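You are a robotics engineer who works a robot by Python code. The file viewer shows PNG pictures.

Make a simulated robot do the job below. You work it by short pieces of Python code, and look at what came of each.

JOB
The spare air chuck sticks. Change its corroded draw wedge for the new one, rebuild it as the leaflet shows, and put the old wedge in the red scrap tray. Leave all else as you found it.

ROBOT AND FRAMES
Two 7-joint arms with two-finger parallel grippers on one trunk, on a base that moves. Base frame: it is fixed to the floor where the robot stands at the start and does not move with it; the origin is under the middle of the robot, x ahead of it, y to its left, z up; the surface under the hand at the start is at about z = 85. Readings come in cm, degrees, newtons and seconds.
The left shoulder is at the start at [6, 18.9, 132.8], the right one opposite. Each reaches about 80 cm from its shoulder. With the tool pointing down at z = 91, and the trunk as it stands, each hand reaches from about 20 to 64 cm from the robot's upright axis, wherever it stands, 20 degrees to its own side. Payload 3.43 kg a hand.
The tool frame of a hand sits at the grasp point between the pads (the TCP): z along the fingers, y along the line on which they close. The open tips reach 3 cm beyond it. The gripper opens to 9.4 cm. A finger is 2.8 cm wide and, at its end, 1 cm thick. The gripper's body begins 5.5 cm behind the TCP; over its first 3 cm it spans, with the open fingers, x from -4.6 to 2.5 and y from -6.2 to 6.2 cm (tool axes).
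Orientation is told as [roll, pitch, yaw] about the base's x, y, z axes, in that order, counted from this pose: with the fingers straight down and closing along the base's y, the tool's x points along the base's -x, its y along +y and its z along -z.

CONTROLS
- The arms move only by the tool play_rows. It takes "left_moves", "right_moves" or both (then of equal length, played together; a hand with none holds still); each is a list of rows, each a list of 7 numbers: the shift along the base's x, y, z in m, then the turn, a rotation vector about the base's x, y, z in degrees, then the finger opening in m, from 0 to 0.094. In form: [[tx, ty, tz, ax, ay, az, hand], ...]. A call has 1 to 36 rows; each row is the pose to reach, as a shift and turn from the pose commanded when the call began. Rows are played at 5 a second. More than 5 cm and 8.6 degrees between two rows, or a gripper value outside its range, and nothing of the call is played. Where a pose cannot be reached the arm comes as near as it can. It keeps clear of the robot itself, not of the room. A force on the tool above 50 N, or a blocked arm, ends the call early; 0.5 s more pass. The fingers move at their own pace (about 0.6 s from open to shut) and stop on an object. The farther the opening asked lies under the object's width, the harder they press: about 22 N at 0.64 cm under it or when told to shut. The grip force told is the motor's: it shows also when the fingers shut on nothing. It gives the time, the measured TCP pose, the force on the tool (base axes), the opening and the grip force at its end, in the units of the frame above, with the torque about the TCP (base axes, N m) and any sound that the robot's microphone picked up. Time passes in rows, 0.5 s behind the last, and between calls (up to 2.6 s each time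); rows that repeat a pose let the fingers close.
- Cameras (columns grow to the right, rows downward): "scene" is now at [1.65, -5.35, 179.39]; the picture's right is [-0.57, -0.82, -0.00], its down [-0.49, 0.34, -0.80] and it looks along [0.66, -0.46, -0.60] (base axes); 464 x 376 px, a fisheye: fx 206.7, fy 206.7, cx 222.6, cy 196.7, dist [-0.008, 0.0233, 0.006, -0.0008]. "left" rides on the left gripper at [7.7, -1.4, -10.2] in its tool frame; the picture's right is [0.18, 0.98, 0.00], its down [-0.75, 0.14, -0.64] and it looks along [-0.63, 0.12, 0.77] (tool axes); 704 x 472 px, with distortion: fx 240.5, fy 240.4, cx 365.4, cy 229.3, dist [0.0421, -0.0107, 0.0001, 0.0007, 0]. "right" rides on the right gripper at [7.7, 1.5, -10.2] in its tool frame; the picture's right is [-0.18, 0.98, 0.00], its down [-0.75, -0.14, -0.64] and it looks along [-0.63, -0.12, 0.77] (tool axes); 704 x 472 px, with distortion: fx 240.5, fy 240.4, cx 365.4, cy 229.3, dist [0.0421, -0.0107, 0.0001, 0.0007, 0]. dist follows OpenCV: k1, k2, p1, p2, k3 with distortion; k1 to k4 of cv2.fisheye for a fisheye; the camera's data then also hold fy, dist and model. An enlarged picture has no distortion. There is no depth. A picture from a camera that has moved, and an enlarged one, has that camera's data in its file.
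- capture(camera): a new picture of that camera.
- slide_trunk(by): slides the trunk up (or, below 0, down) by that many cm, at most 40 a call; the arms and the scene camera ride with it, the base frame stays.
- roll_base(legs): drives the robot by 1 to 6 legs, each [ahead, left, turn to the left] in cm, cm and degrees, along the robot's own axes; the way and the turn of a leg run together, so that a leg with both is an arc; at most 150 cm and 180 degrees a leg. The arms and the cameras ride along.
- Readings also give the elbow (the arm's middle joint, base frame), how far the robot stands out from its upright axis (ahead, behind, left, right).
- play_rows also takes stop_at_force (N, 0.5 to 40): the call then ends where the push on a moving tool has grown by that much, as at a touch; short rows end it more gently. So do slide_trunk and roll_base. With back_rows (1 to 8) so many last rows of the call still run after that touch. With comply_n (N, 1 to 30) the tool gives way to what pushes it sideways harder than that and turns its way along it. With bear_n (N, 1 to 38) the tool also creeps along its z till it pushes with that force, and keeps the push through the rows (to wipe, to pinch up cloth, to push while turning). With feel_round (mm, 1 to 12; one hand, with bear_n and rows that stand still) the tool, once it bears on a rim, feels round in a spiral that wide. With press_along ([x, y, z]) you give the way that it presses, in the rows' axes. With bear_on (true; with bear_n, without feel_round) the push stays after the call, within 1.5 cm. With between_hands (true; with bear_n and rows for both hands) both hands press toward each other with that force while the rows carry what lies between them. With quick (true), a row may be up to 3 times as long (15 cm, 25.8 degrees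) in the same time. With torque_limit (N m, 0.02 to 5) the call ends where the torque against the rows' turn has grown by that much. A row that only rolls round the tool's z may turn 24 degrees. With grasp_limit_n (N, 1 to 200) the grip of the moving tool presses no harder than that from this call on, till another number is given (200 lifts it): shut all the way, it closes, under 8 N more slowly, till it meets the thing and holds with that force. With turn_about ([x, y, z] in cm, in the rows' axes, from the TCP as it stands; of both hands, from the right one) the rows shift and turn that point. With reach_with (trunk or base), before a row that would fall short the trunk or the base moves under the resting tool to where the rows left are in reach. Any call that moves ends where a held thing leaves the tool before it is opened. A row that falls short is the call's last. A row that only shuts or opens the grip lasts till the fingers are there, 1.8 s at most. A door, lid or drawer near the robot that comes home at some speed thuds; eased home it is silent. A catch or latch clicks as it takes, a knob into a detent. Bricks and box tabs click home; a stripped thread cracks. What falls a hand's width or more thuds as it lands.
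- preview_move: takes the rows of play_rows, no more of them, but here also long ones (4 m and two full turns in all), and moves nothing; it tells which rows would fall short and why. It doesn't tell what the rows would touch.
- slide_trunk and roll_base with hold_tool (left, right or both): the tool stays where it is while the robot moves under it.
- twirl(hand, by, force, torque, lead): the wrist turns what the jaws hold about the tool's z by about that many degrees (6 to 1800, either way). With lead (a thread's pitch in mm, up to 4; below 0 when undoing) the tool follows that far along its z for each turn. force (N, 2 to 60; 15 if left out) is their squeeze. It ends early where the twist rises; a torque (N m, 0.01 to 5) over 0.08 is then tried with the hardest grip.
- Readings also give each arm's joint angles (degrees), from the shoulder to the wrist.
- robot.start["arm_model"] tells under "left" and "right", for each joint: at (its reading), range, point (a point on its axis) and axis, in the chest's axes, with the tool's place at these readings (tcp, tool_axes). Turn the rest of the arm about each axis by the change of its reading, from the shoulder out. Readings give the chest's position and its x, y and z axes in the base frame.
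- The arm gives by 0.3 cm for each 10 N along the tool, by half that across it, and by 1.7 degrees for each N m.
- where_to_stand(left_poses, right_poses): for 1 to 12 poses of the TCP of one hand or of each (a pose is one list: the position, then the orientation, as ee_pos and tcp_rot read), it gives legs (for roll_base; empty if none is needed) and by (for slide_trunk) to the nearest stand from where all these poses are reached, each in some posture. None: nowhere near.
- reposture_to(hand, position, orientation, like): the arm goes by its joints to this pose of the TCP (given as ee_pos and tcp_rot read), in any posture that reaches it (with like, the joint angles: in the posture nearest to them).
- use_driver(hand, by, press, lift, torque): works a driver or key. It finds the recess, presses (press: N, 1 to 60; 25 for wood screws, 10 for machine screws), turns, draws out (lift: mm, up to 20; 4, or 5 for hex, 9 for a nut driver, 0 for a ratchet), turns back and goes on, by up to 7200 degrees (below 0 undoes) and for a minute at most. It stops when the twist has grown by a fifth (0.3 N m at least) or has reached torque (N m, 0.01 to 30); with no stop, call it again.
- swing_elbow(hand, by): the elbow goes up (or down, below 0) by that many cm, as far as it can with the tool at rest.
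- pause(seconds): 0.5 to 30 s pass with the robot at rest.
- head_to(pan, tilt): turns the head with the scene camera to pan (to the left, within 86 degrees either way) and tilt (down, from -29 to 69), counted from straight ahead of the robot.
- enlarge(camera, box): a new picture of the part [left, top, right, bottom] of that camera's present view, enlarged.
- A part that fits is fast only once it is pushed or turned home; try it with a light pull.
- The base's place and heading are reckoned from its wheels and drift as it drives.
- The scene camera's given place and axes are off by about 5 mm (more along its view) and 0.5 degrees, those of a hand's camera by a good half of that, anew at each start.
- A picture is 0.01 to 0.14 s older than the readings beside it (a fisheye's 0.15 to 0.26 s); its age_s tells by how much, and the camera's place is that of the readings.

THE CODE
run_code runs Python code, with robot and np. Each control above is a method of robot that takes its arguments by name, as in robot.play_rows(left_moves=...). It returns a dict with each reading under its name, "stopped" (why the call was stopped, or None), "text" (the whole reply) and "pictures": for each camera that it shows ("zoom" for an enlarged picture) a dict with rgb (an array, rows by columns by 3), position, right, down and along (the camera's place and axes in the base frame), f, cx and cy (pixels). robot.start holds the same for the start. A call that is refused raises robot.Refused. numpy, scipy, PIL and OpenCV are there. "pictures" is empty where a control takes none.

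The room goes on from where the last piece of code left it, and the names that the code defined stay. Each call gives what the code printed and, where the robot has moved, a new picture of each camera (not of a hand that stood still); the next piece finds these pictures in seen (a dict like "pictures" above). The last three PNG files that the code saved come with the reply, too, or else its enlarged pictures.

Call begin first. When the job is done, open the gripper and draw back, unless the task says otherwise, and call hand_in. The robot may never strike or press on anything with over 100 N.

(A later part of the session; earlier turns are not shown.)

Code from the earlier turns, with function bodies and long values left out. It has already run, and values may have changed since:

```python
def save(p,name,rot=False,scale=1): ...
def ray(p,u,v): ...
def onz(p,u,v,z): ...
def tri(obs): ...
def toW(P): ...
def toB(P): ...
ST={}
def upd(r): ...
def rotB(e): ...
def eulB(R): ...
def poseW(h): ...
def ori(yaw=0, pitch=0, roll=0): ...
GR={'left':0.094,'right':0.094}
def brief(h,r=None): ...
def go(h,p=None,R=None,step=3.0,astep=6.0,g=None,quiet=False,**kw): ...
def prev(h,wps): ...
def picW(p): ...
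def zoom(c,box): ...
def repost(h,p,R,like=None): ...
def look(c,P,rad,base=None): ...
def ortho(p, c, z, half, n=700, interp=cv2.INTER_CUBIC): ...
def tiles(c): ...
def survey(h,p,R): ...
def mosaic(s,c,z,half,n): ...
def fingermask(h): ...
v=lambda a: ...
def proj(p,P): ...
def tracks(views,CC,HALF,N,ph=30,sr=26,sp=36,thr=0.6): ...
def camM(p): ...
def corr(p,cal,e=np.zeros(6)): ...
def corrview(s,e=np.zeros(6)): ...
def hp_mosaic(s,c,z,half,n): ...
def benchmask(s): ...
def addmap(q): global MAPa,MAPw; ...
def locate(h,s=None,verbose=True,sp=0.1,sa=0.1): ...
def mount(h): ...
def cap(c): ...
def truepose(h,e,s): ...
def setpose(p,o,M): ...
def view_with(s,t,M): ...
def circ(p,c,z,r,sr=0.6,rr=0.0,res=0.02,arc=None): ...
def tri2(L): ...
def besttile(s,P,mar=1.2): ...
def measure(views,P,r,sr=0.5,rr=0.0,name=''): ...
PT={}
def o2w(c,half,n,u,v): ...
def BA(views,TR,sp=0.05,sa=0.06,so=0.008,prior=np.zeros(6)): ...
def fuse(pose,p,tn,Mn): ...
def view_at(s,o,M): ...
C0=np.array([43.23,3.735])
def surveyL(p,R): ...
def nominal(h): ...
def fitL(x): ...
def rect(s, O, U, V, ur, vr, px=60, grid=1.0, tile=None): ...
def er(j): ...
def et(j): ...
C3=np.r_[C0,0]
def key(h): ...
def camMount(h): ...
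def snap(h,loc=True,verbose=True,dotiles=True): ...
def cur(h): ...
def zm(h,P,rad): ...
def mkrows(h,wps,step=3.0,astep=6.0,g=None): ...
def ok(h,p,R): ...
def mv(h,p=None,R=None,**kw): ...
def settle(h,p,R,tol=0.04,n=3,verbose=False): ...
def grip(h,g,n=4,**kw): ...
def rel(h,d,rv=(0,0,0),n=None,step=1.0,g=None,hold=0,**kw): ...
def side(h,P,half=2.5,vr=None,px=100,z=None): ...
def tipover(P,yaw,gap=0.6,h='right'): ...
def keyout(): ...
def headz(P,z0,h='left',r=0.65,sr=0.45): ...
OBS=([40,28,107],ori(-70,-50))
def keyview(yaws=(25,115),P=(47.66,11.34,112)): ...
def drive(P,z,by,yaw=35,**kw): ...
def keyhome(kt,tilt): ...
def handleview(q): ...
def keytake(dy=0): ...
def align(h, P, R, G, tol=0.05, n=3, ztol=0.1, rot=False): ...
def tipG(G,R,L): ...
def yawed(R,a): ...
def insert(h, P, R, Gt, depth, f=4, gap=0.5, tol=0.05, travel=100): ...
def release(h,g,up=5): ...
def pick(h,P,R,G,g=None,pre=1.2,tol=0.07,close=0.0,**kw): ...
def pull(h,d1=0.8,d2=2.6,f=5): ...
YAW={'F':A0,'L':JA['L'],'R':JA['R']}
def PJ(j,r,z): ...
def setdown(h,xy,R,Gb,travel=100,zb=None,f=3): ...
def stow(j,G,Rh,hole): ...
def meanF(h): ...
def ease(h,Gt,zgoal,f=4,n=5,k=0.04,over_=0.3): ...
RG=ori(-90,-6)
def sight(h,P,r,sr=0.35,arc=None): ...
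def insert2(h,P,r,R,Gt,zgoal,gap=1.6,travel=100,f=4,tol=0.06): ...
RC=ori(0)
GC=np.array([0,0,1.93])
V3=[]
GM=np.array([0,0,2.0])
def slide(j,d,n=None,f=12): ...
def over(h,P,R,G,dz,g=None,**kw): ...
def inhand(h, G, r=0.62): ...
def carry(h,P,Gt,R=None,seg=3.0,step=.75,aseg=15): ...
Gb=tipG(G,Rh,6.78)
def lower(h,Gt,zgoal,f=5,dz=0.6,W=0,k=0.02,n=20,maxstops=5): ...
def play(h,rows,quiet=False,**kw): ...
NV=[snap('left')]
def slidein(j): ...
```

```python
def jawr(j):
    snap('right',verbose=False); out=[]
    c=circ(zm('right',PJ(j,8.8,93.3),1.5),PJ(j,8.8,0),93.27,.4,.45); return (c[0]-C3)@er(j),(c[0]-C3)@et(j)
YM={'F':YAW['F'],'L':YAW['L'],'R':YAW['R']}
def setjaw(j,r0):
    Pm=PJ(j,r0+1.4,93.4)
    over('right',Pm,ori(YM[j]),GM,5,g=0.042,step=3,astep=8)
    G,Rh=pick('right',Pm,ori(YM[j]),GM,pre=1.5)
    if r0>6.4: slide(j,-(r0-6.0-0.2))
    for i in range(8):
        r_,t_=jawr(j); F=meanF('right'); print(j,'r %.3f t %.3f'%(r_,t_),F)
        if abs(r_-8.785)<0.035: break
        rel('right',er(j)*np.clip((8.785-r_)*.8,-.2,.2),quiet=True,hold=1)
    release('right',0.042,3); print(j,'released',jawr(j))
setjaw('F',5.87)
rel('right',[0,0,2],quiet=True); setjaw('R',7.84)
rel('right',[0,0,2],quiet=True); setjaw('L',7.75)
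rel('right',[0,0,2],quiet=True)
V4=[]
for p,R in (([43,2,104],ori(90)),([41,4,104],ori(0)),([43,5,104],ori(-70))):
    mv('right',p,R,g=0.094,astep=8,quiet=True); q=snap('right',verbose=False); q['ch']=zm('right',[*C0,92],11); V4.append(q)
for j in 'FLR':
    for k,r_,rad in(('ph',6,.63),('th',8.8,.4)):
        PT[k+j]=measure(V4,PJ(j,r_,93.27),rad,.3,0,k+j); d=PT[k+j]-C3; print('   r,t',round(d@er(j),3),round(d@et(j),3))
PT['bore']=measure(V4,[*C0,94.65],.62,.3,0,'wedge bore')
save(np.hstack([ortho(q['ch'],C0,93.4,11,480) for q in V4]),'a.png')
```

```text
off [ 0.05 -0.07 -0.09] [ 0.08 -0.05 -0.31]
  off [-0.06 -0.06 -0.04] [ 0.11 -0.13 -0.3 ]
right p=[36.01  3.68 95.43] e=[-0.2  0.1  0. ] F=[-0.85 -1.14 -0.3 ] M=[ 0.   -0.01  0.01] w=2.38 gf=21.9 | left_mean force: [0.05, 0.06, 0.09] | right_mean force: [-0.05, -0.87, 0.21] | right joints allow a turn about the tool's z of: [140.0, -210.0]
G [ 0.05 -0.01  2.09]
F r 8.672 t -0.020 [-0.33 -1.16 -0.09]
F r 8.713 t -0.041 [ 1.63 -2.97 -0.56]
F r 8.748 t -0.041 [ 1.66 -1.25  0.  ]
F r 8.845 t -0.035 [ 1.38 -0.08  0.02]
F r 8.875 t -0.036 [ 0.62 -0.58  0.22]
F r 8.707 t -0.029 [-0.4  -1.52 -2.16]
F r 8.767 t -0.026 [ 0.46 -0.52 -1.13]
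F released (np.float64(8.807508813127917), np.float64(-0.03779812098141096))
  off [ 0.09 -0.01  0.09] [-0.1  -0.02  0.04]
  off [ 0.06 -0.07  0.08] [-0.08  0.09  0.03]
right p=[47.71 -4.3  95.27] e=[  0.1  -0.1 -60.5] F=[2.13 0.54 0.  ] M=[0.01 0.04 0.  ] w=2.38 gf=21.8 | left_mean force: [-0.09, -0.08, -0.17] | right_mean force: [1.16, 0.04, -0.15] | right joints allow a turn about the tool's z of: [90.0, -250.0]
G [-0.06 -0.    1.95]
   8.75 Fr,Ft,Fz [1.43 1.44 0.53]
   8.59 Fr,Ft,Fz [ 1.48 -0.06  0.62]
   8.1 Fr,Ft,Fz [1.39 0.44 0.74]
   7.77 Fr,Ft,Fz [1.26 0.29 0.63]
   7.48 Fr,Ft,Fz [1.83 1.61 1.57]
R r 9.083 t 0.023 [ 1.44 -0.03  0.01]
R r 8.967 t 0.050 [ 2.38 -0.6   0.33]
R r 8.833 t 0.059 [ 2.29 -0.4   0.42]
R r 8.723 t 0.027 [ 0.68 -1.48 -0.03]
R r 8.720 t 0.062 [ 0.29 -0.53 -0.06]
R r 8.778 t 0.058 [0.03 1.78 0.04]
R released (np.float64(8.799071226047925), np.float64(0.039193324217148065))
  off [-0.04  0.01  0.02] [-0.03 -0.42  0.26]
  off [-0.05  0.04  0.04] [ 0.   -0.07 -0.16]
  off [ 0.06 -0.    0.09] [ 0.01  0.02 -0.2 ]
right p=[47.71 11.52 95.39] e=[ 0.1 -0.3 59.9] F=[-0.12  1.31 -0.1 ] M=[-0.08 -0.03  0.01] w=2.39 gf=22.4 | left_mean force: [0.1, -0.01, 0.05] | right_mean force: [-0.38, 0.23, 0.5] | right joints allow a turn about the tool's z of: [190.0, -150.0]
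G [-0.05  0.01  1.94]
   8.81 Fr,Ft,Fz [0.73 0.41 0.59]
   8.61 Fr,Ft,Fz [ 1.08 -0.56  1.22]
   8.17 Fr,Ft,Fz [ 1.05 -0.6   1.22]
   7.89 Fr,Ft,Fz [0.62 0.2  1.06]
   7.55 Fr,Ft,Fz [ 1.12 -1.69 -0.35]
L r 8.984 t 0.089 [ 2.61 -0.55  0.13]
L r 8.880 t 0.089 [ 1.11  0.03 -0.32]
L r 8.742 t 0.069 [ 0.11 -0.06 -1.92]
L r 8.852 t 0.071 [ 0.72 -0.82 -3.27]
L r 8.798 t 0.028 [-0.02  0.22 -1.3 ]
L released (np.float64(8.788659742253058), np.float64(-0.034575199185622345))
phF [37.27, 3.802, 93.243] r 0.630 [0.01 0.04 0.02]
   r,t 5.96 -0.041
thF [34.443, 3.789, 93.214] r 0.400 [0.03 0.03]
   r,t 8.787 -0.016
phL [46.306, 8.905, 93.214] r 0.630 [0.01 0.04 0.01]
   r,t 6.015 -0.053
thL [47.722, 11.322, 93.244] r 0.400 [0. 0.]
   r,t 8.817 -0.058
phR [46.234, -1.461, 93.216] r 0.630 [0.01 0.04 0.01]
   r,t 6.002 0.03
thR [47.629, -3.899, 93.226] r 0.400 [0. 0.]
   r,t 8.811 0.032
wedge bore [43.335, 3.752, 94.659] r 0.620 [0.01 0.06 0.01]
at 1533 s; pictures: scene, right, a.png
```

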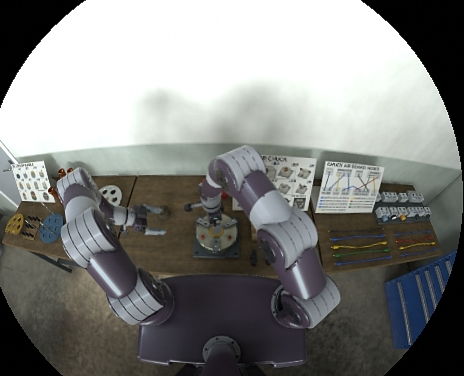

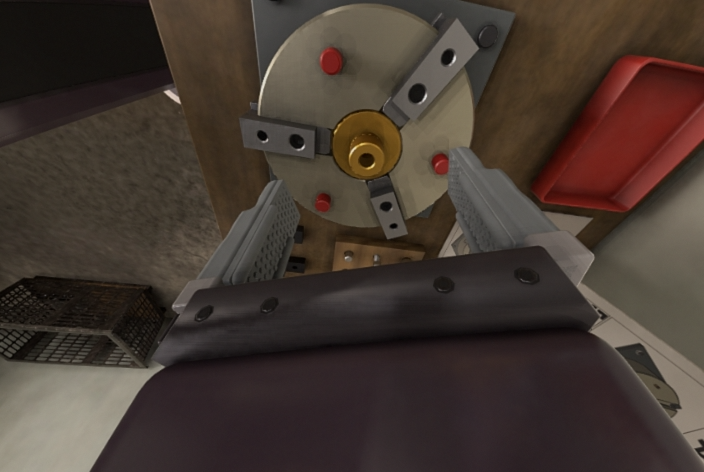

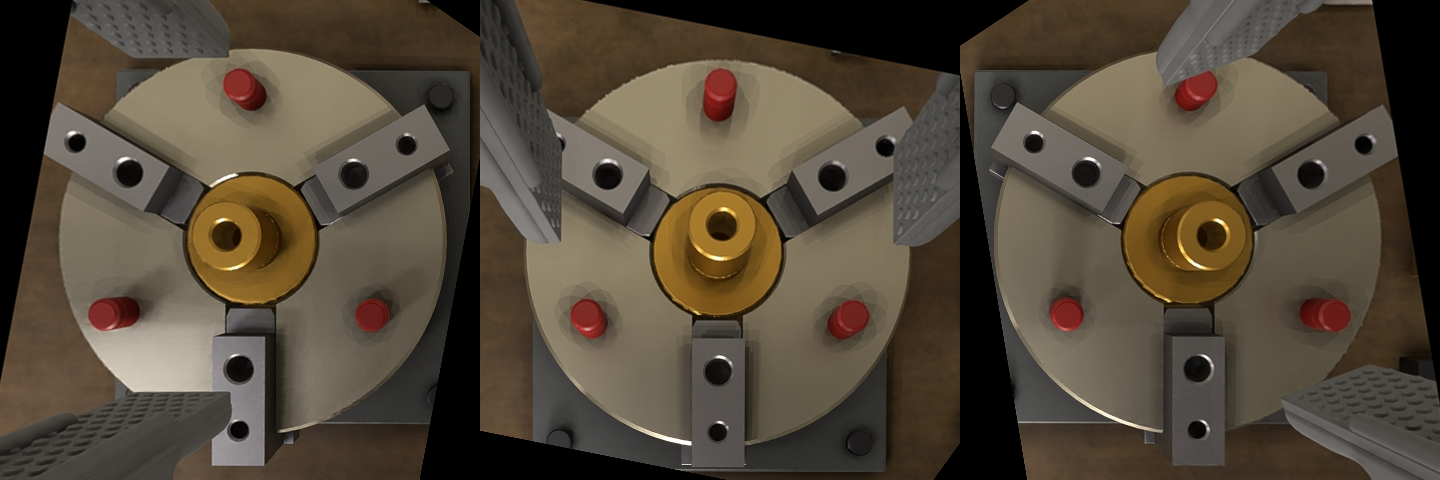

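```python
Pc=np.array([41.52,-35.36,86.83])
mv('right',[42,-10,108],ori(0),astep=8,quiet=True,g=0.058)
over('right',Pc,RC,GC,18,step=3); over('right',Pc,RC,GC,5,step=3)
q=snap('right'); c=circ(zm('right',Pc,3),Pc,86.83,2.09,.4); print(c); Pc=c[0]
G,Rh=pick('right',Pc,RC,GC,pre=1.5)
rel('right',[0,0,1.2],step=.3); print(meanF('right'))
Gb=tipG(G,Rh,1.85)
carry('right',[38,-35,86.3],Gb,Rh); carry('right',[38,-35,91],Gb,Rh); carry('right',[38.5,-14,91],Gb,Rh); carry('right',[38.5,-14,95.5],Gb,Rh); carry('right',[*PT['bore'][:2],95.5],Gb,Rh)
q=align('right',[43.29,3.74,95.1],Rh,Gb,tol=.05,ztol=.15,n=4)
snap('left',verbose=False)
save(side('left',[43.29,3.74,95],5,(91,99),100),'a.png')
```

```text
locate n 33 e [ 0.03  0.12  0.01  0.07 -0.04 -0.04] sd [0.01 0.02 0.01 0.04 0.04 0.02] res 0.007
right true [ 41.56 -35.2   93.66] [-0.16  0.18  0.18] read [ 41.48 -35.34  93.65]
(array([ 41.54, -35.26,  86.83]), 2.09, np.float64(0.346325574397919))
  off [-0.02 -0.25 -0.11] [ 0.07  0.07 -0.15]
  off [-0.02  0.08 -0.05] [ 0.09  0.14 -0.09]
  off [-0.11  0.09 -0.07] [ 0.13  0.1  -0.1 ]
  off [ 0.02 -0.01 -0.03] [ 0.13  0.14 -0.09]
right p=[ 41.4 -35.3  88.8] e=[-0.1  0.   0.1] F=[ 0.1  -1.21  1.1 ] M=[-0.06  0.03 -0.03] w=4.18 gf=22.3 | left_mean force: [-0.08, -0.21, 0.05] | right_mean force: [-0.11, -0.05, 1.86] | right joints allow a turn about the tool's z of: [200.0, -140.0]
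G [-0.05 -0.01  1.97]
right p=[ 41.49 -35.35  89.95] e=[-0.1  0.   0.1] F=[ 0.51  0.85 -2.5 ] M=[ 0.02 -0.    0.02] w=4.18 gf=22.1 | right joints allow a turn about the tool's z of: [190.0, -140.0]
[ 0.12  0.06 -3.7 ]
  off [-0.05  0.07 -0.36] [0.03 0.38 0.49]
  off [-0.04  0.05 -0.04] [0.03 0.35 0.5 ]
side U [-0.97 -0.25  0.  ]
at 1572 s; pictures: scene, right, a.png
```

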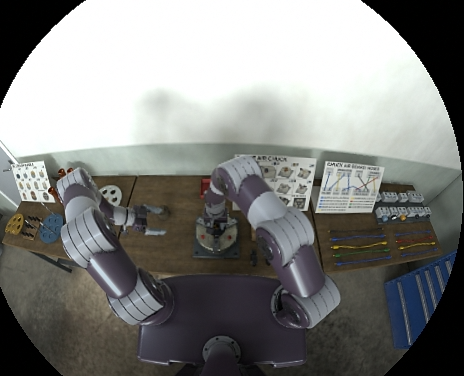

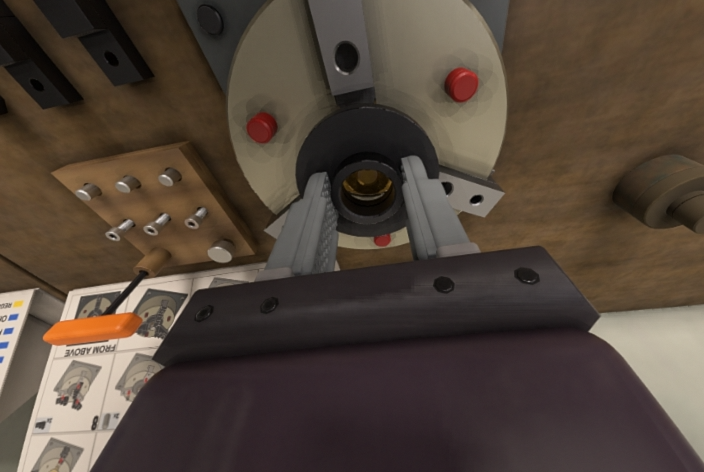

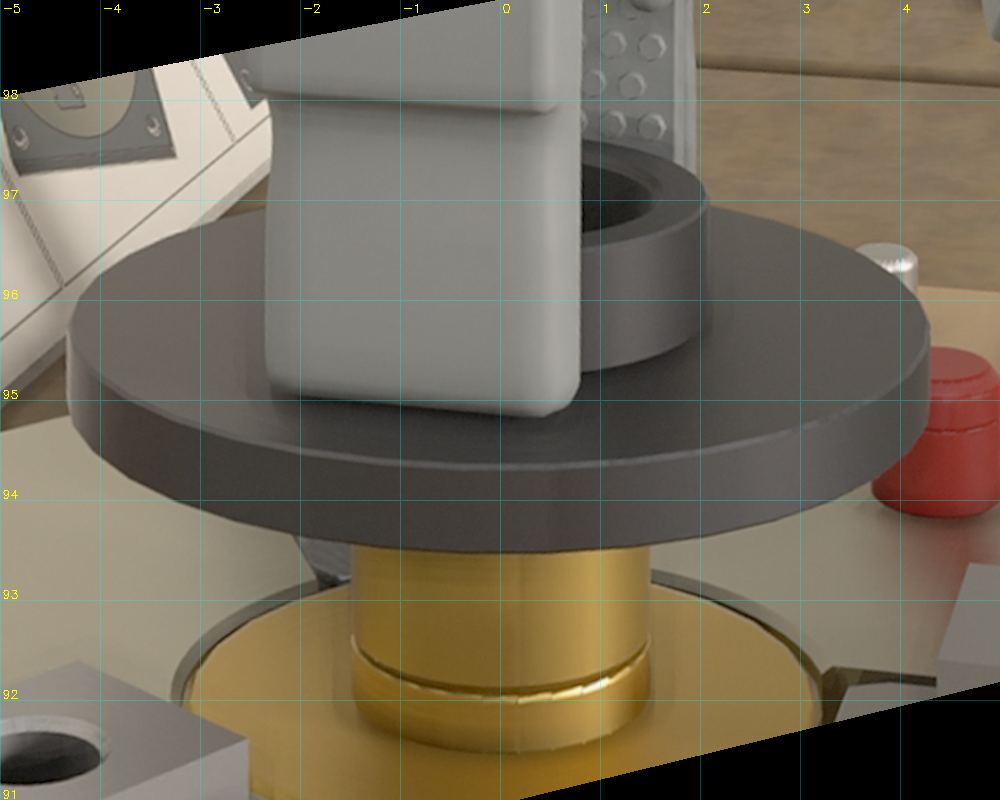

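```python
z=lower('right',Gb,92.2,f=5,W=3.6)
def press(h,F0=6,n=5,back=0.15):
    for i in range(n):
        rel(h,[0,0,-.14],quiet=True); F=meanF(h); print('  press',cur(h)[0],F)
        if F[2]>F0: break
    rel(h,[0,0,back],quiet=True)
if z<92.45: press('right')
q=snap('right'); p,R=q['tcp']; print(p+R@Gb)
save(side('left',[*C0,94],5,(90,98),110),'a.png')
```

```text
z 94.46 [43.36  3.65] F [-0.13 -0.06 -3.8 ] 
  z 93.95 [43.23  3.7 ] F [-0.08 -0.08 -3.68] 
  z 93.39 [43.28  3.71] F [-0.25  0.1  -3.59] 
  z 92.58 [43.2   3.66] F [-0.18 -0.08 -3.57] 
  z 92.27 [43.26  3.76] F [-0.23 -0.38 -3.57] 
  z 92.24 [43.28  3.75] F [ 0.5   0.23 -3.51] stop
  press [43.16  3.76 96.06] [ 1.36 -0.41 -0.55]
  press [43.15  3.75 96.06] [ 1.82 -0.99  4.44]
  press [43.15  3.74 96.05] [-1.61  1.19  7.31]
locate n 64 e [ 0.01  0.03 -0.01  0.03  0.   -0.05] sd [0.   0.01 0.01 0.01 0.01 0.01] res 0.004
right true [43.18  3.78 96.02] [-0.03 -0.4  -0.45] read [43.15  3.74 96.05]
[43.26  3.76 92.2 ]
side U [-0.97 -0.25  0.  ]
at 1586 s; pictures: scene, right, a.png
```

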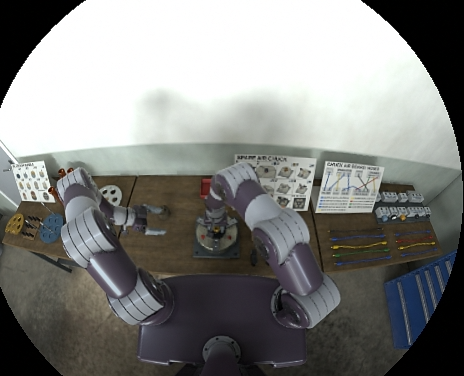

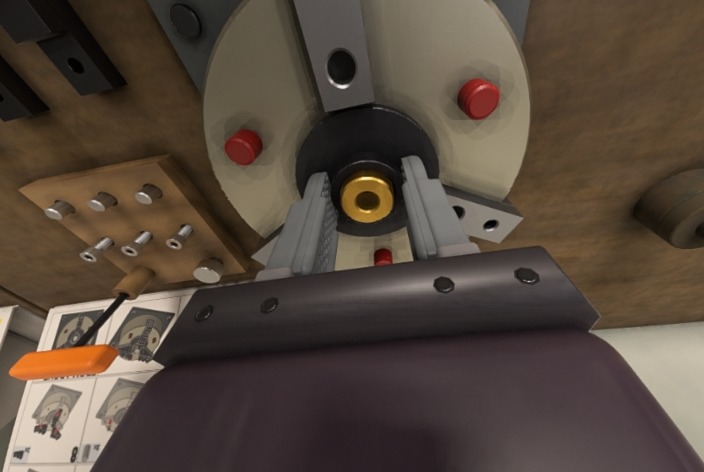

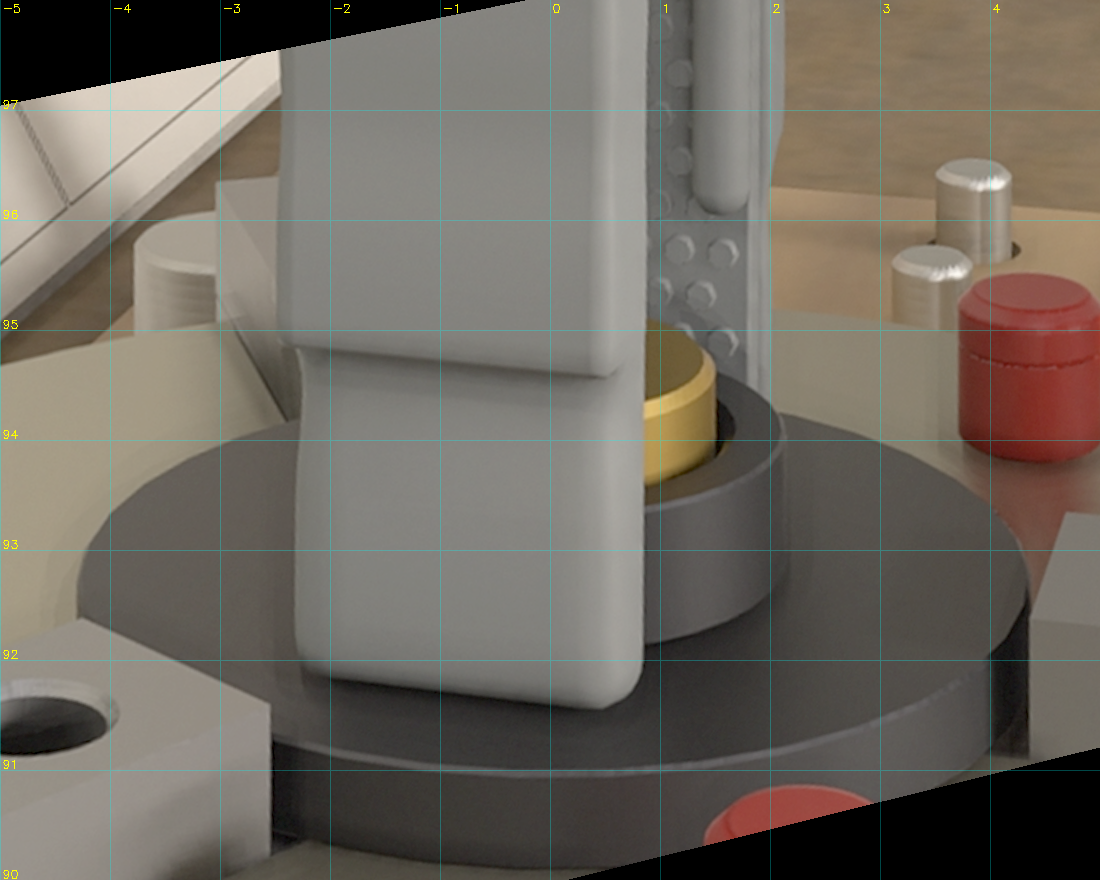

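```python
release('right',0.058,4); rel('right',[0,0,4],step=2,quiet=True)
BV=[]
for p,R in (([45,-18,104],ori(0)),([48,-16,104],ori(-80)),([44,-22,104],ori(50))):
    mv('right',p,R,g=0.094,astep=8,quiet=True); q=snap('right',verbose=False); q['ch']=zm('right',[48,-20,88],8); BV.append(q)
ON={}
ON['plug']=measure(BV,[53.14,-15.8,88.75],1.25,.4,.06,'plug')
for k in range(3):
    ON['p%d'%k]=measure(BV,PT['hp%d'%k]+[0,0,1.25],.5,.35,.03,'pin%d'%k); print('    lean',ON['p%d'%k]-PT['hp%d'%k])
    ON['s%d'%k]=measure(BV,PT['hs%d'%k]+[0,0,2.4],.62,.45,.03,'screw%d'%k); print('    lean',ON['s%d'%k]-PT['hs%d'%k])
print(ON['plug']-PT['hplug'])
save(np.hstack([ortho(q['ch'],(48,-20),88,8,480) for q in BV]),'a.png')
```

```text
plug [53.098, -15.828, 88.846] r 1.294 [0.01 0.   0.01]
pin0 [43.587, -15.779, 87.955] r 0.526 [0.07 0.02 0.02]
    lean [-0.05 -0.02  1.29]
screw0 [48.169, -15.754, 89.034] r 0.653 [0.01 0.   0.  ]
    lean [0.03 0.02 2.37]
pin1 [43.528, -20.208, 88.066] r 0.559 [0.02 0.04 0.15]
    lean [-0.09  0.05  1.4 ]
screw1 [48.174, -20.429, 89.021] r 0.654 [0. 0. 0.]
    lean [ 0.06 -0.15  2.37]
pin2 [43.598, -24.656, 87.945] r 0.561 [0.01 0.01 0.05]
    lean [-0.    0.1   1.28]
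screw2 [48.081, -24.83, 89.037] r 0.653 [0. 0. 0.]
    lean [-0.01 -0.06  2.38]
[-0.04 -0.03  2.19]
at 1599 s; pictures: scene, right, a.png
```

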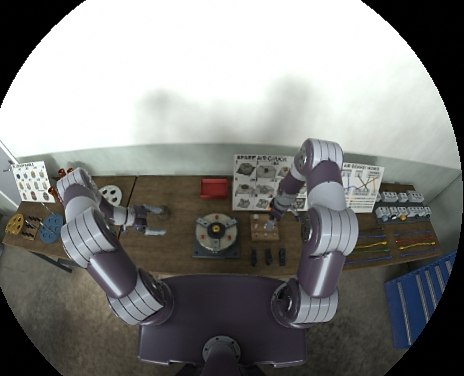

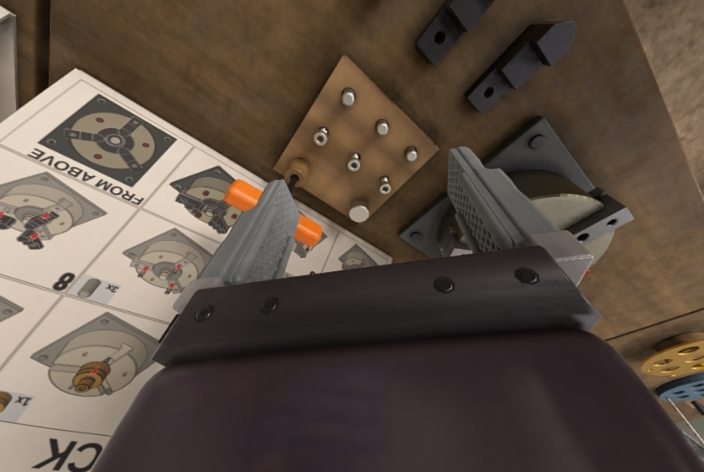

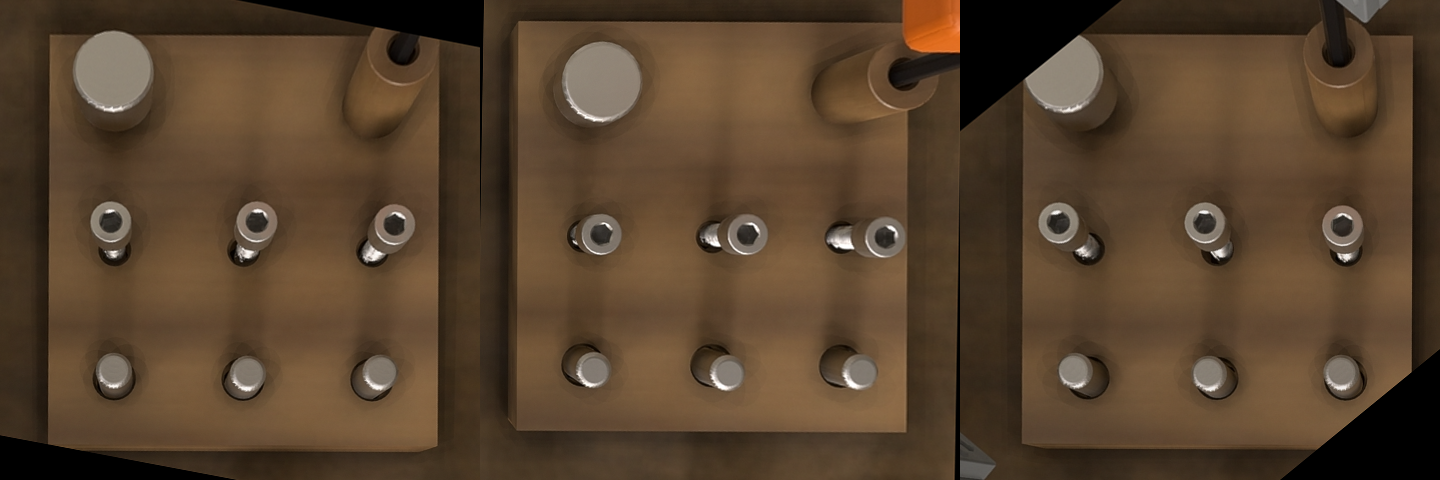

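```python
Pg=np.r_[ON['plug'][:2],88.89]; GG=np.array([-0.15,0,1.78])
mv('right',[48,-14,106],ori(-20),astep=8,quiet=True,g=0.038)
over('right',Pg,RG,GG,13,step=3,astep=8); mv('right',Pg-RG@GG+[0,0,3.5],RG,step=1,stop_at_force=4,quiet=True)
G,Rh=pick('right',Pg,RG,GG,pre=1.5)
assert pull('right',0.6,1.2,f=6)
Gt=tipG(G,Rh,3.15)
carry('right',[52.5,-14.5,95.5],Gt,Rh,step=1)
Rp=yawed(Rh,90)
carry('right',[43.28,3.75,96.3],Gt,Rp,step=1)
q,Pm=sight('right',np.array([43.28,3.75,94.65]),.62); print('bore',Pm)
q=align('right',np.r_[Pm[:2],95.05],Rp,Gt,tol=.05,ztol=.15,n=4)
snap('left',verbose=False)
save(np.hstack([side('left',Pm,2.5,(93,99.5),110),side('right',Pm,2.5,(93,99.5),110)]),'a.png')
```

```text
off [-0.06  0.12  0.01] [-0.38  0.01  0.25]
  off [ 0.05 -0.05 -0.02] [ 0.21  0.04 -0.3 ]
  off [-0.01 -0.05 -0.07] [ 0.18 -0.07 -0.28]
right p=[ 53.11 -15.57  90.82] e=[ -0.1  -6.3 -89.7] F=[-0.44  0.92 -0.2 ] M=[0.05 0.01 0.01] w=2.51 gf=22.6 | left_mean force: [-0.13, 0.04, 0.24] | right_mean force: [-0.1, 0.31, -0.12] | right joints allow a turn about the tool's z of: [60.0, -280.0]
G [-0.17 -0.02  1.88]
right p=[ 53.02 -15.43  91.29] e=[ -0.1  -6.3 -89.7] F=[ 0.46  0.63 -0.8 ] M=[-0.03 -0.02  0.01] w=2.51 gf=22.1 | right joints allow a turn about the tool's z of: [60.0, -280.0]
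right p=[ 52.88 -15.46  92.45] e=[ -0.1  -6.3 -89.7] F=[-0.39  1.14 -0.8 ] M=[-0.01 -0.01  0.03] w=2.51 gf=21.4 | right joints allow a turn about the tool's z of: [60.0, -280.0]
bore [43.26  3.76 94.65]
  off [-0.01 -0.09 -1.27] [ 0.54 -0.19  0.25]
  off [-0.08  0.1   0.08] [ 0.48 -0.21  0.35]
  off [ 0.06 -0.07 -0.02] [ 0.49 -0.19  0.35]
  off [-0.03  0.04 -0.  ] [ 0.5  -0.24  0.34]
side U [-0.97 -0.25  0.  ]
side U [-0.16 -0.99  0.  ]
at 1628 s; pictures: scene, right, a.png
```

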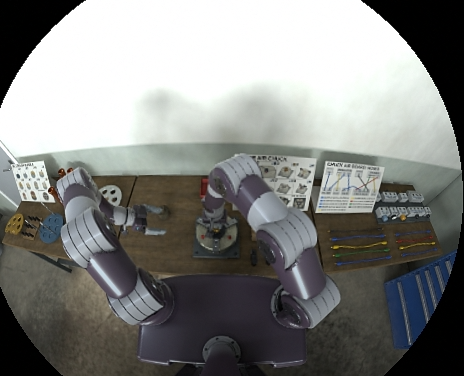

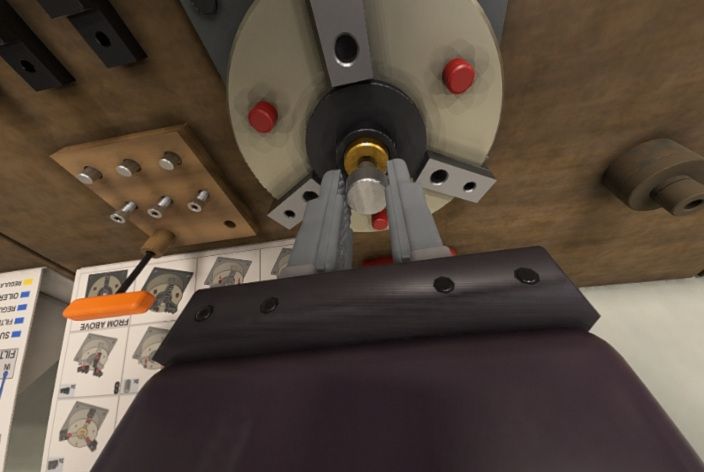

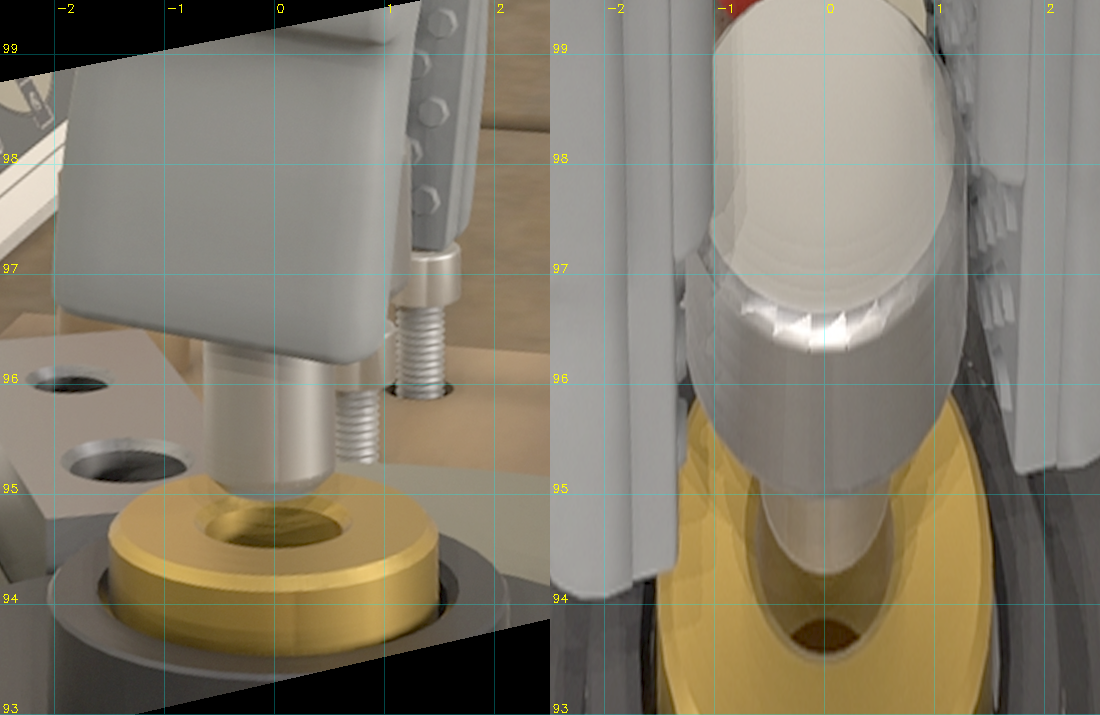

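```python
z=lower('right',Gt,92.93,f=5,W=0.7,dz=.5)
if z<93.2:
    press('right'); release('right',0.04,4)
    q=snap('right'); print(circ(zm('right',[*C0,96],2),C0,96.05,1.3,.3))
snap('left',verbose=False)
save(side('left',[*C0,94],5,(90,98),110),'a.png')
```

```text
z 94.52 [43.31  3.62] F [ 0.04 -0.23 -0.83] 
  z 94.11 [43.32  3.65] F [-0.23 -0.05 -0.77] 
  z 93.75 [43.16  3.6 ] F [-0.11  0.93 -0.49] 
  z 93.19 [43.21  3.6 ] F [ 0.23 -0.14 -0.88] 
  z 92.99 [43.28  3.69] F [ 0.15  0.02 -0.2 ] stop
  press [42.93  3.76 97.98] [ 0.14 -0.16  2.63]
  press [42.9   3.79 97.98] [ 0.8  -1.22  7.23]
locate n 161 e [-0.05  0.04  0.01  0.01 -0.03  0.04] sd [0.   0.01 0.   0.   0.01 0.  ] res 0.003
right true [ 42.78   3.75 101.67] [-0.47 -6.13  0.49] read [ 42.82   3.69 101.66]
(array([43.25,  3.76, 96.05]), 1.3, np.float64(0.4852966473954412))
side U [-0.97 -0.25  0.  ]
at 1642 s; pictures: scene, right, a.png
```

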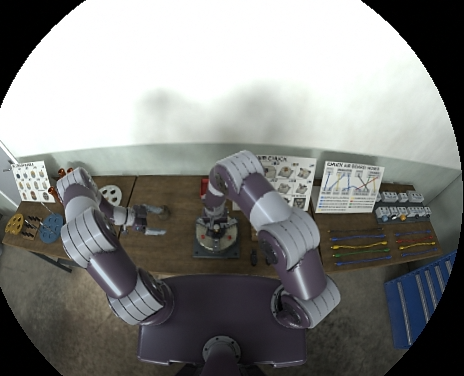

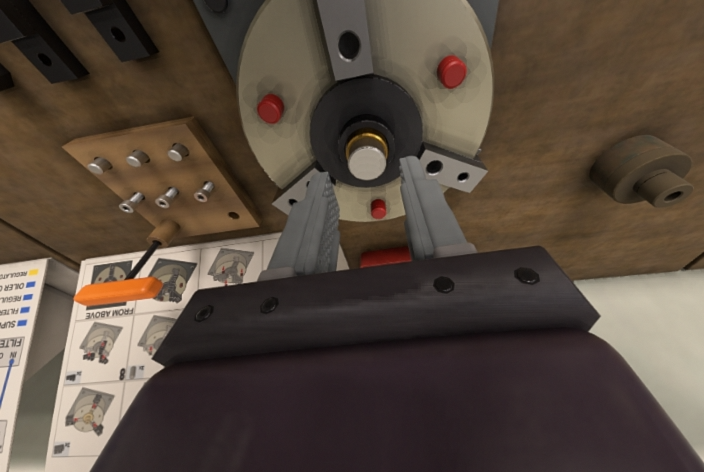

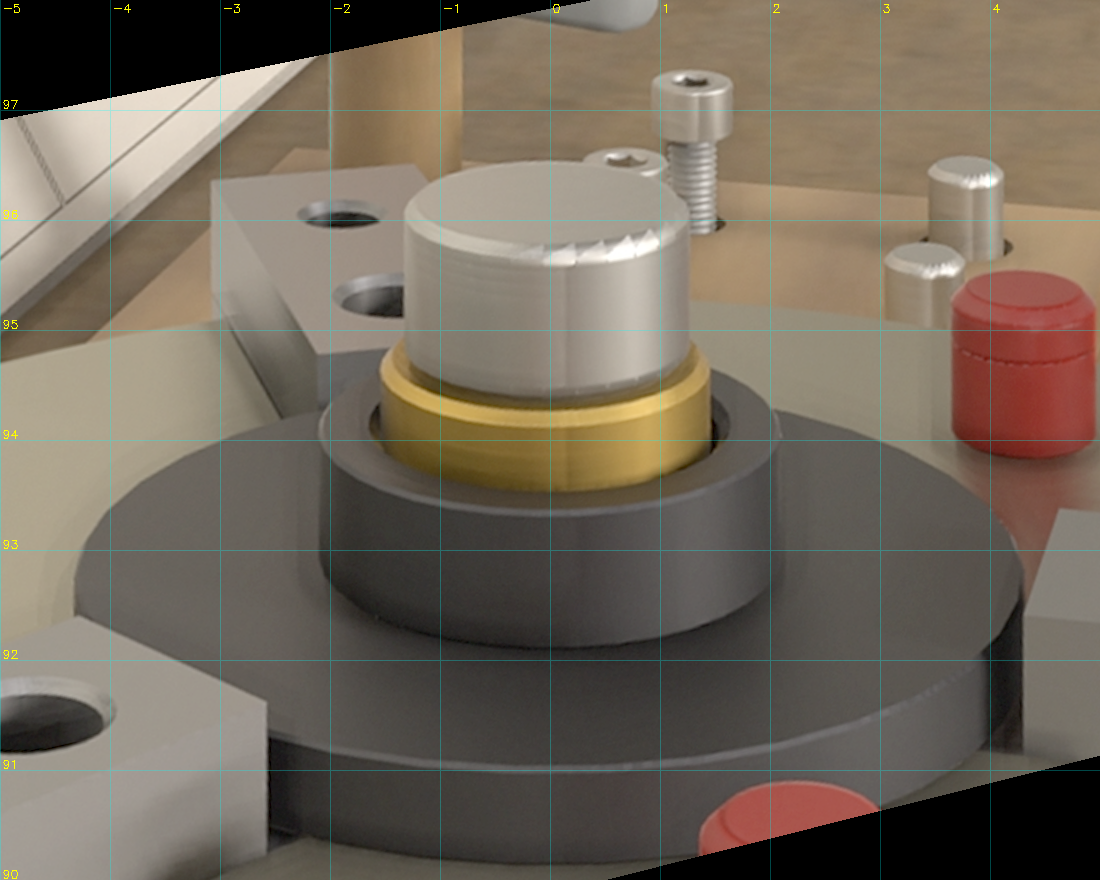

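```python
def pinup(k,j):
    Pp=np.r_[ON['p%d'%k][:2],88.0]; Gp=np.array([0,0,1.9])
    p=cur('right')[0]
    if p[2]<101: rel('right',[0,0,101-p[2]],step=2,quiet=True)
    over('right',Pp,ori(0),Gp,12,step=3,astep=8,g=0.026); over('right',Pp,ori(0),Gp,3.5,step=2)
    q=snap('right',verbose=False); c=circ(zm('right',Pp,1.5),Pp,87.97,.48,.3); print('pin top',c[0]); Pp[:2]=.5*(Pp[:2]+c[0][:2])
    G,Rh=pick('right',Pp,ori(0),Gp,pre=1.4)
    assert pull('right',0.6,1.2,f=6)
    Gt=tipG(G,Rh,2.3); P=PT['ph'+j].copy(); P[2]=93.27; Rj=yawed(Rh,YAW[j])
    carry('right',[43.6,-13,95.0],Gt,Rh,step=1)
    if j=='L':
        carry('right',[43.6,-8,97.0],Gt,Rh,step=1); carry('right',[P[0],P[1],97.0],Gt,Rj,step=1)
    elif j=='F': carry('right',[37.2,-8,95.0],Gt,Rh,step=1)
    carry('right',[P[0],P[1],95.2],Gt,Rj,step=1)
    q,Pm=sight('right',P,.63); print('hole',Pm,P)
    q=align('right',np.r_[Pm[:2],93.75],Rj,Gt,tol=.05,ztol=.15,n=4)
    snap('left',verbose=False)
    save(np.hstack([side('left',Pm,2,(92,97),110),side('right',Pm,2,(92,97),110)]),'a.png')
    return Gt,Pm
Gt,Pm=pinup(2,'F')
```

```text
pin top [ 43.64 -24.71  87.97]
  off [-0.16 -0.13  0.14] [0.15 0.14 0.03]
  off [ 0.    0.06 -0.05] [0.16 0.26 0.06]
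  off [ 0.16  0.01 -0.04] [0.15 0.23 0.04]
  off [-0.03 -0.03 -0.07] [0.17 0.21 0.03]
right p=[ 43.75 -24.78  89.93] e=[-0.3  0.   0. ] F=[-1.82 -0.97  0.2 ] M=[-0.08  0.03  0.03] w=1.06 gf=22.0 | left_mean force: [0.16, 0.07, 0.02] | right_mean force: [-0.9, -0.28, 0.23] | right joints allow a turn about the tool's z of: [180.0, -160.0]
G [0.07 0.01 1.91]
right p=[ 43.72 -24.67  90.53] e=[-0.3 -0.1 -0. ] F=[-0.17 -0.97 -0.2 ] M=[-0.02  0.   -0.03] w=1.06 gf=21.3 | right joints allow a turn about the tool's z of: [180.0, -160.0]
right p=[ 43.61 -24.74  91.62] e=[-0.2 -0.1 -0. ] F=[ 0.02  0.32 -1.  ] M=[-0.   -0.03  0.02] w=1.06 gf=22.3 | right joints allow a turn about the tool's z of: [180.0, -160.0]
hole [37.21  3.8  93.27] [37.27  3.8  93.27]
  off [-0.13 -0.15 -1.37] [-0.11 -0.04  0.3 ]
  off [-0.04 -0.01  0.05] [-0.16 -0.02  0.31]
side U [-1.   -0.08  0.  ]
side U [-0.18 -0.98  0.  ]
at 1667 s; pictures: scene, right, a.png
```

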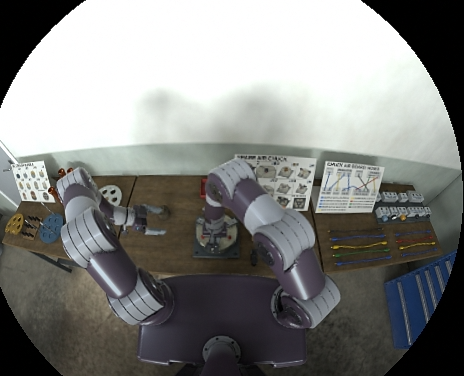

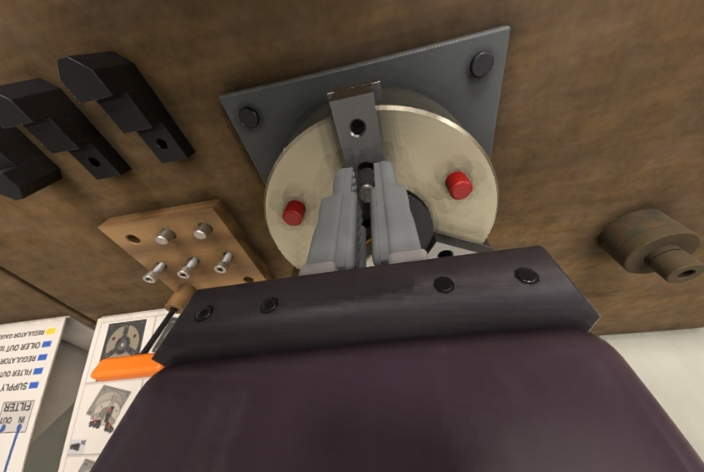

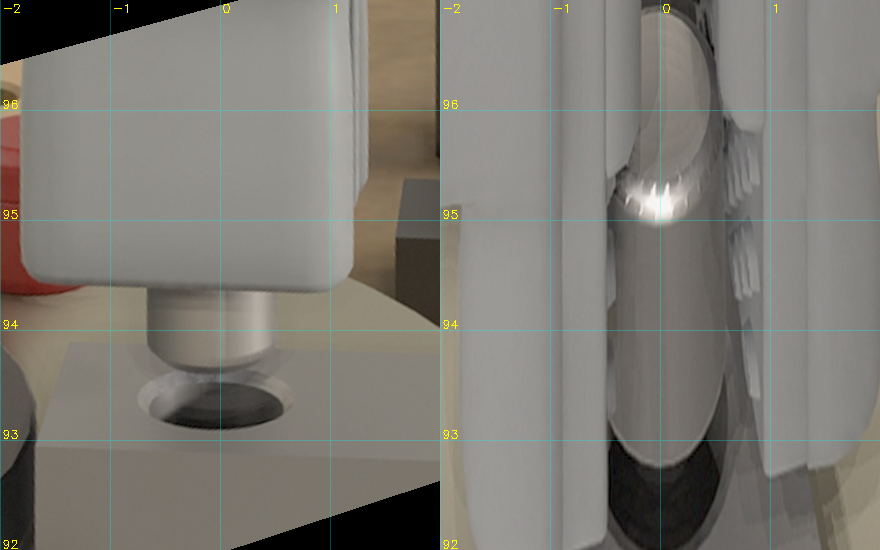

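```python
def pindown(j,Gt,Pm):
    z=lower('right',Gt,92.25,f=4,W=0.2,dz=.4,k=.03)
    if z>92.6: raise RuntimeError('pin high')
    release('right',0.026,2)
    q=snap('right',verbose=False); snap('left',verbose=False)
    c=circ(zm('right',np.r_[Pm[:2],94.3],1.5),Pm,94.3,.48,.3); print('pin top seen',c[0],(c[0]-C3)@er(j),(c[0]-C3)@et(j))
    return np.hstack([side('left',Pm,2,(92,97),110),side('right',Pm,2,(92,97),110)])
rel('right',[-0.04,0,0],quiet=True)
a=pindown('F',Gt,Pm)
Gt,Pm=pinup(1,'R'); save(a,'b.png')
```

```text
z 93.41 [37.26  3.81] F [-0.15  0.08  0.09] 
  z 93.06 [37.19  3.73] F [0.36 1.7  0.1 ] 
  z 92.56 [37.13  3.88] F [ 0.19  0.12 -0.18] 
  z 92.03 [37.14  3.78] F [ 0.04 -0.1   1.28] 
  z 92.04 [37.14  3.77] F [ 0.12  0.17 -0.42] stop
pin top seen [37.24  3.8  94.3 ] 5.994828438807166 -0.03586860622698757
side U [-1.   -0.08  0.  ]
side U [-0.18 -0.98  0.  ]
pin top [ 43.63 -20.19  87.97]
  off [-0.02 -0.03 -0.05] [ 0.11 -0.02  0.05]
  off [-0.05 -0.05 -0.07] [ 0.12 -0.01  0.05]
right p=[ 43.52 -20.2   89.88] e=[-0.2  0.1  0. ] F=[ 0.15 -0.17 -0.1 ] M=[-0.03  0.03  0.03] w=1.08 gf=22.2 | left_mean force: [-0.03, 0.01, -0.2] | right_mean force: [0.14, -0.24, 0.13] | right joints allow a turn about the tool's z of: [170.0, -170.0]
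G [ 0.07 -0.    2.  ]
right p=[ 43.61 -20.33  90.68] e=[-0.2  0.1 -0.1] F=[-0.53 -0.34 -0.3 ] M=[0.02 0.   0.01] w=1.08 gf=22.2 | right joints allow a turn about the tool's z of: [170.0, -170.0]
right p=[ 43.61 -20.27  91.74] e=[-0.2  0.1 -0.1] F=[-0.36 -1.02 -0.2 ] M=[-0.03 -0.01 -0.02] w=1.08 gf=22.0 | right joints allow a turn about the tool's z of: [170.0, -170.0]
hole [46.26 -1.44 93.27] [46.23 -1.46 93.27]
  off [-0.13  0.06 -1.43] [-0.08 -0.38 -0.34]
  off [ 0.   -0.02  0.01] [-0.08 -0.43 -0.39]
side U [-0.96 -0.28  0.  ]
side U [-0.94 -0.33  0.  ]
at 1699 s; pictures: scene, right, a.png, b.png
```

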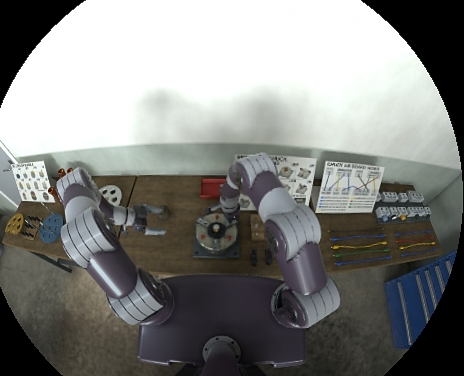

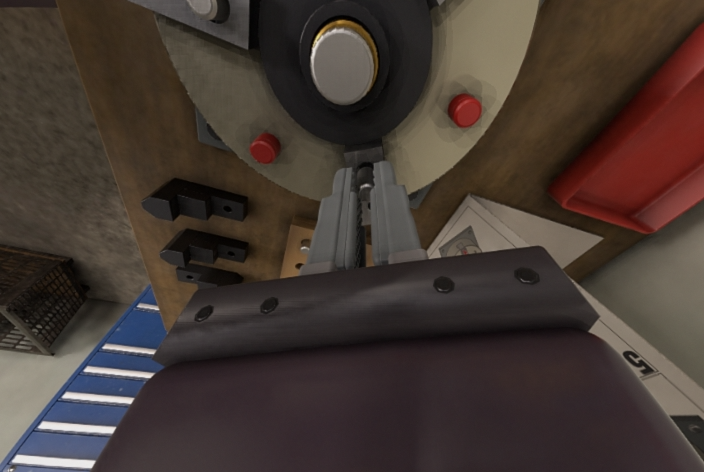

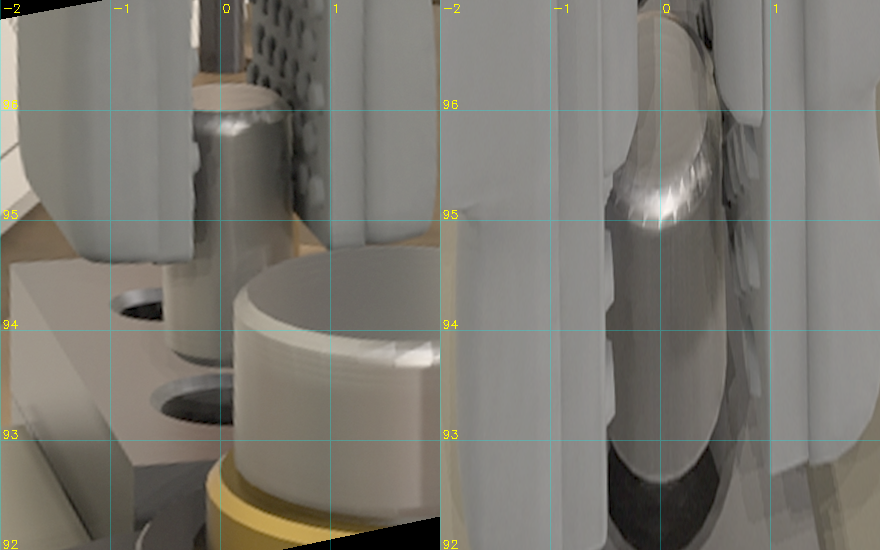

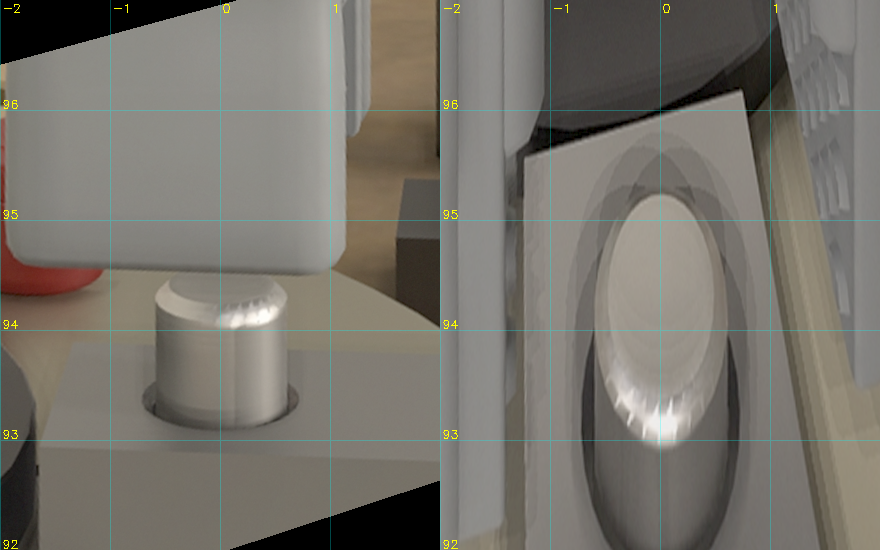

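```python
a=pindown('R',Gt,Pm)
Gt,Pm=pinup(0,'L'); save(a,'b.png')
```

```text
z 93.38 [46.11 -1.49] F [-0.08 -0.29 -0.09] 
  z 92.94 [46.17 -1.53] F [-0.31  0.   -0.38] 
  z 92.68 [46.19 -1.5 ] F [ 0.46  0.25 -0.36] 
  z 92.10 [46.05 -1.6 ] F [ 0.02 -0.17 -0.26] 
  z 92.04 [46.05 -1.61] F [-0.09 -0.19 -0.23] stop
pin top seen [46.36 -1.37 94.3 ] 5.987693002091975 0.18563774785745027
side U [-0.96 -0.28  0.  ]
side U [-0.94 -0.33  0.  ]
pin top [ 43.71 -15.8   87.97]
  off [0.06 0.06 0.08] [-0.04 -0.02  0.12]
  off [ 0.02 -0.09  0.08] [-0.06 -0.01  0.13]
  off [0.   0.04 0.05] [-0.05  0.02  0.15]
right p=[ 43.73 -15.87  89.84] e=[ 0.   0.1 -0.1] F=[-0.78 -0.19  0.2 ] M=[0.03 0.04 0.02] w=1.1 gf=22.1 | left_mean force: [-0.14, 0.09, -0.08] | right_mean force: [-0.24, 0.96, -0.13] | right joints allow a turn about the tool's z of: [170.0, -170.0]
G [0.07 0.05 1.87]
right p=[ 43.62 -15.87  90.57] e=[ 0.1  0.  -0.1] F=[ 0.9  -0.29 -0.1 ] M=[-0.01  0.02  0.01] w=1.1 gf=22.5 | right joints allow a turn about the tool's z of: [170.0, -170.0]
right p=[ 43.69 -15.86  91.56] e=[ 0.   0.  -0.2] F=[-0.51  1.62 -1.  ] M=[-0.01  0.02  0.02] w=1.1 gf=22.1 | right joints allow a turn about the tool's z of: [170.0, -170.0]
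right p=[ 43.85 -11.02 100.07] e=[-0.1  0.  -0.1] F=[ 0.36 -0.22 -0.2 ] M=[-0.02 -0.03 -0.02] w=0.03 gf=17.2 STOP=stopped in row 3 (right hand): the held thing left the tool; the commanded pose is now the measured one | right joints allow a turn about the tool's z of: [160.0, -180.0] | heard: thud | stopped in row 3 (right hand): the held thing left the tool; the commanded pose is now the measured one
Traceback (most recent call last):
  File "code94", line 13, in pinup
    carry('right',[43.6,-8,97.0],Gt,Rh,step=1); carry('right',[P[0],P[1],97.0],Gt,Rj,step=1)
    ~~~~~^^^^^^^^^^^^^^^^^^^^^^^^^^^^^^^^^^^^^
  File "code84", line 7, in carry
    Ri=Rot.from_rotvec(rv*i/n).as_matrix()@R0_; r=go(h,a+(P-a)*i/n-Ri@Gt,Ri,step=step,astep=4,quiet=True)
                                                  ~~^^^^^^^^^^^^^^^^^^^^^^^^^^^^^^^^^^^^^^^^^^^^^^^^^^^^^
  File "code7", line 46, in go
    if len(rows)<=36: return play(h,rows,quiet,**kw)
                             ~~~~^^^^^^^^^^^^^^^^^^^
  File "code85", line 19, in play
    if 'left the tool' in st: raise RuntimeError('dropped')
                              ^^^^^^^^^^^^^^^^^^^^^^^^^^^^^
RuntimeError: dropped
at 1724 s; pictures: scene, right, 4274_zoom.png, 4275_zoom.png, 4276_zoom.png
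```

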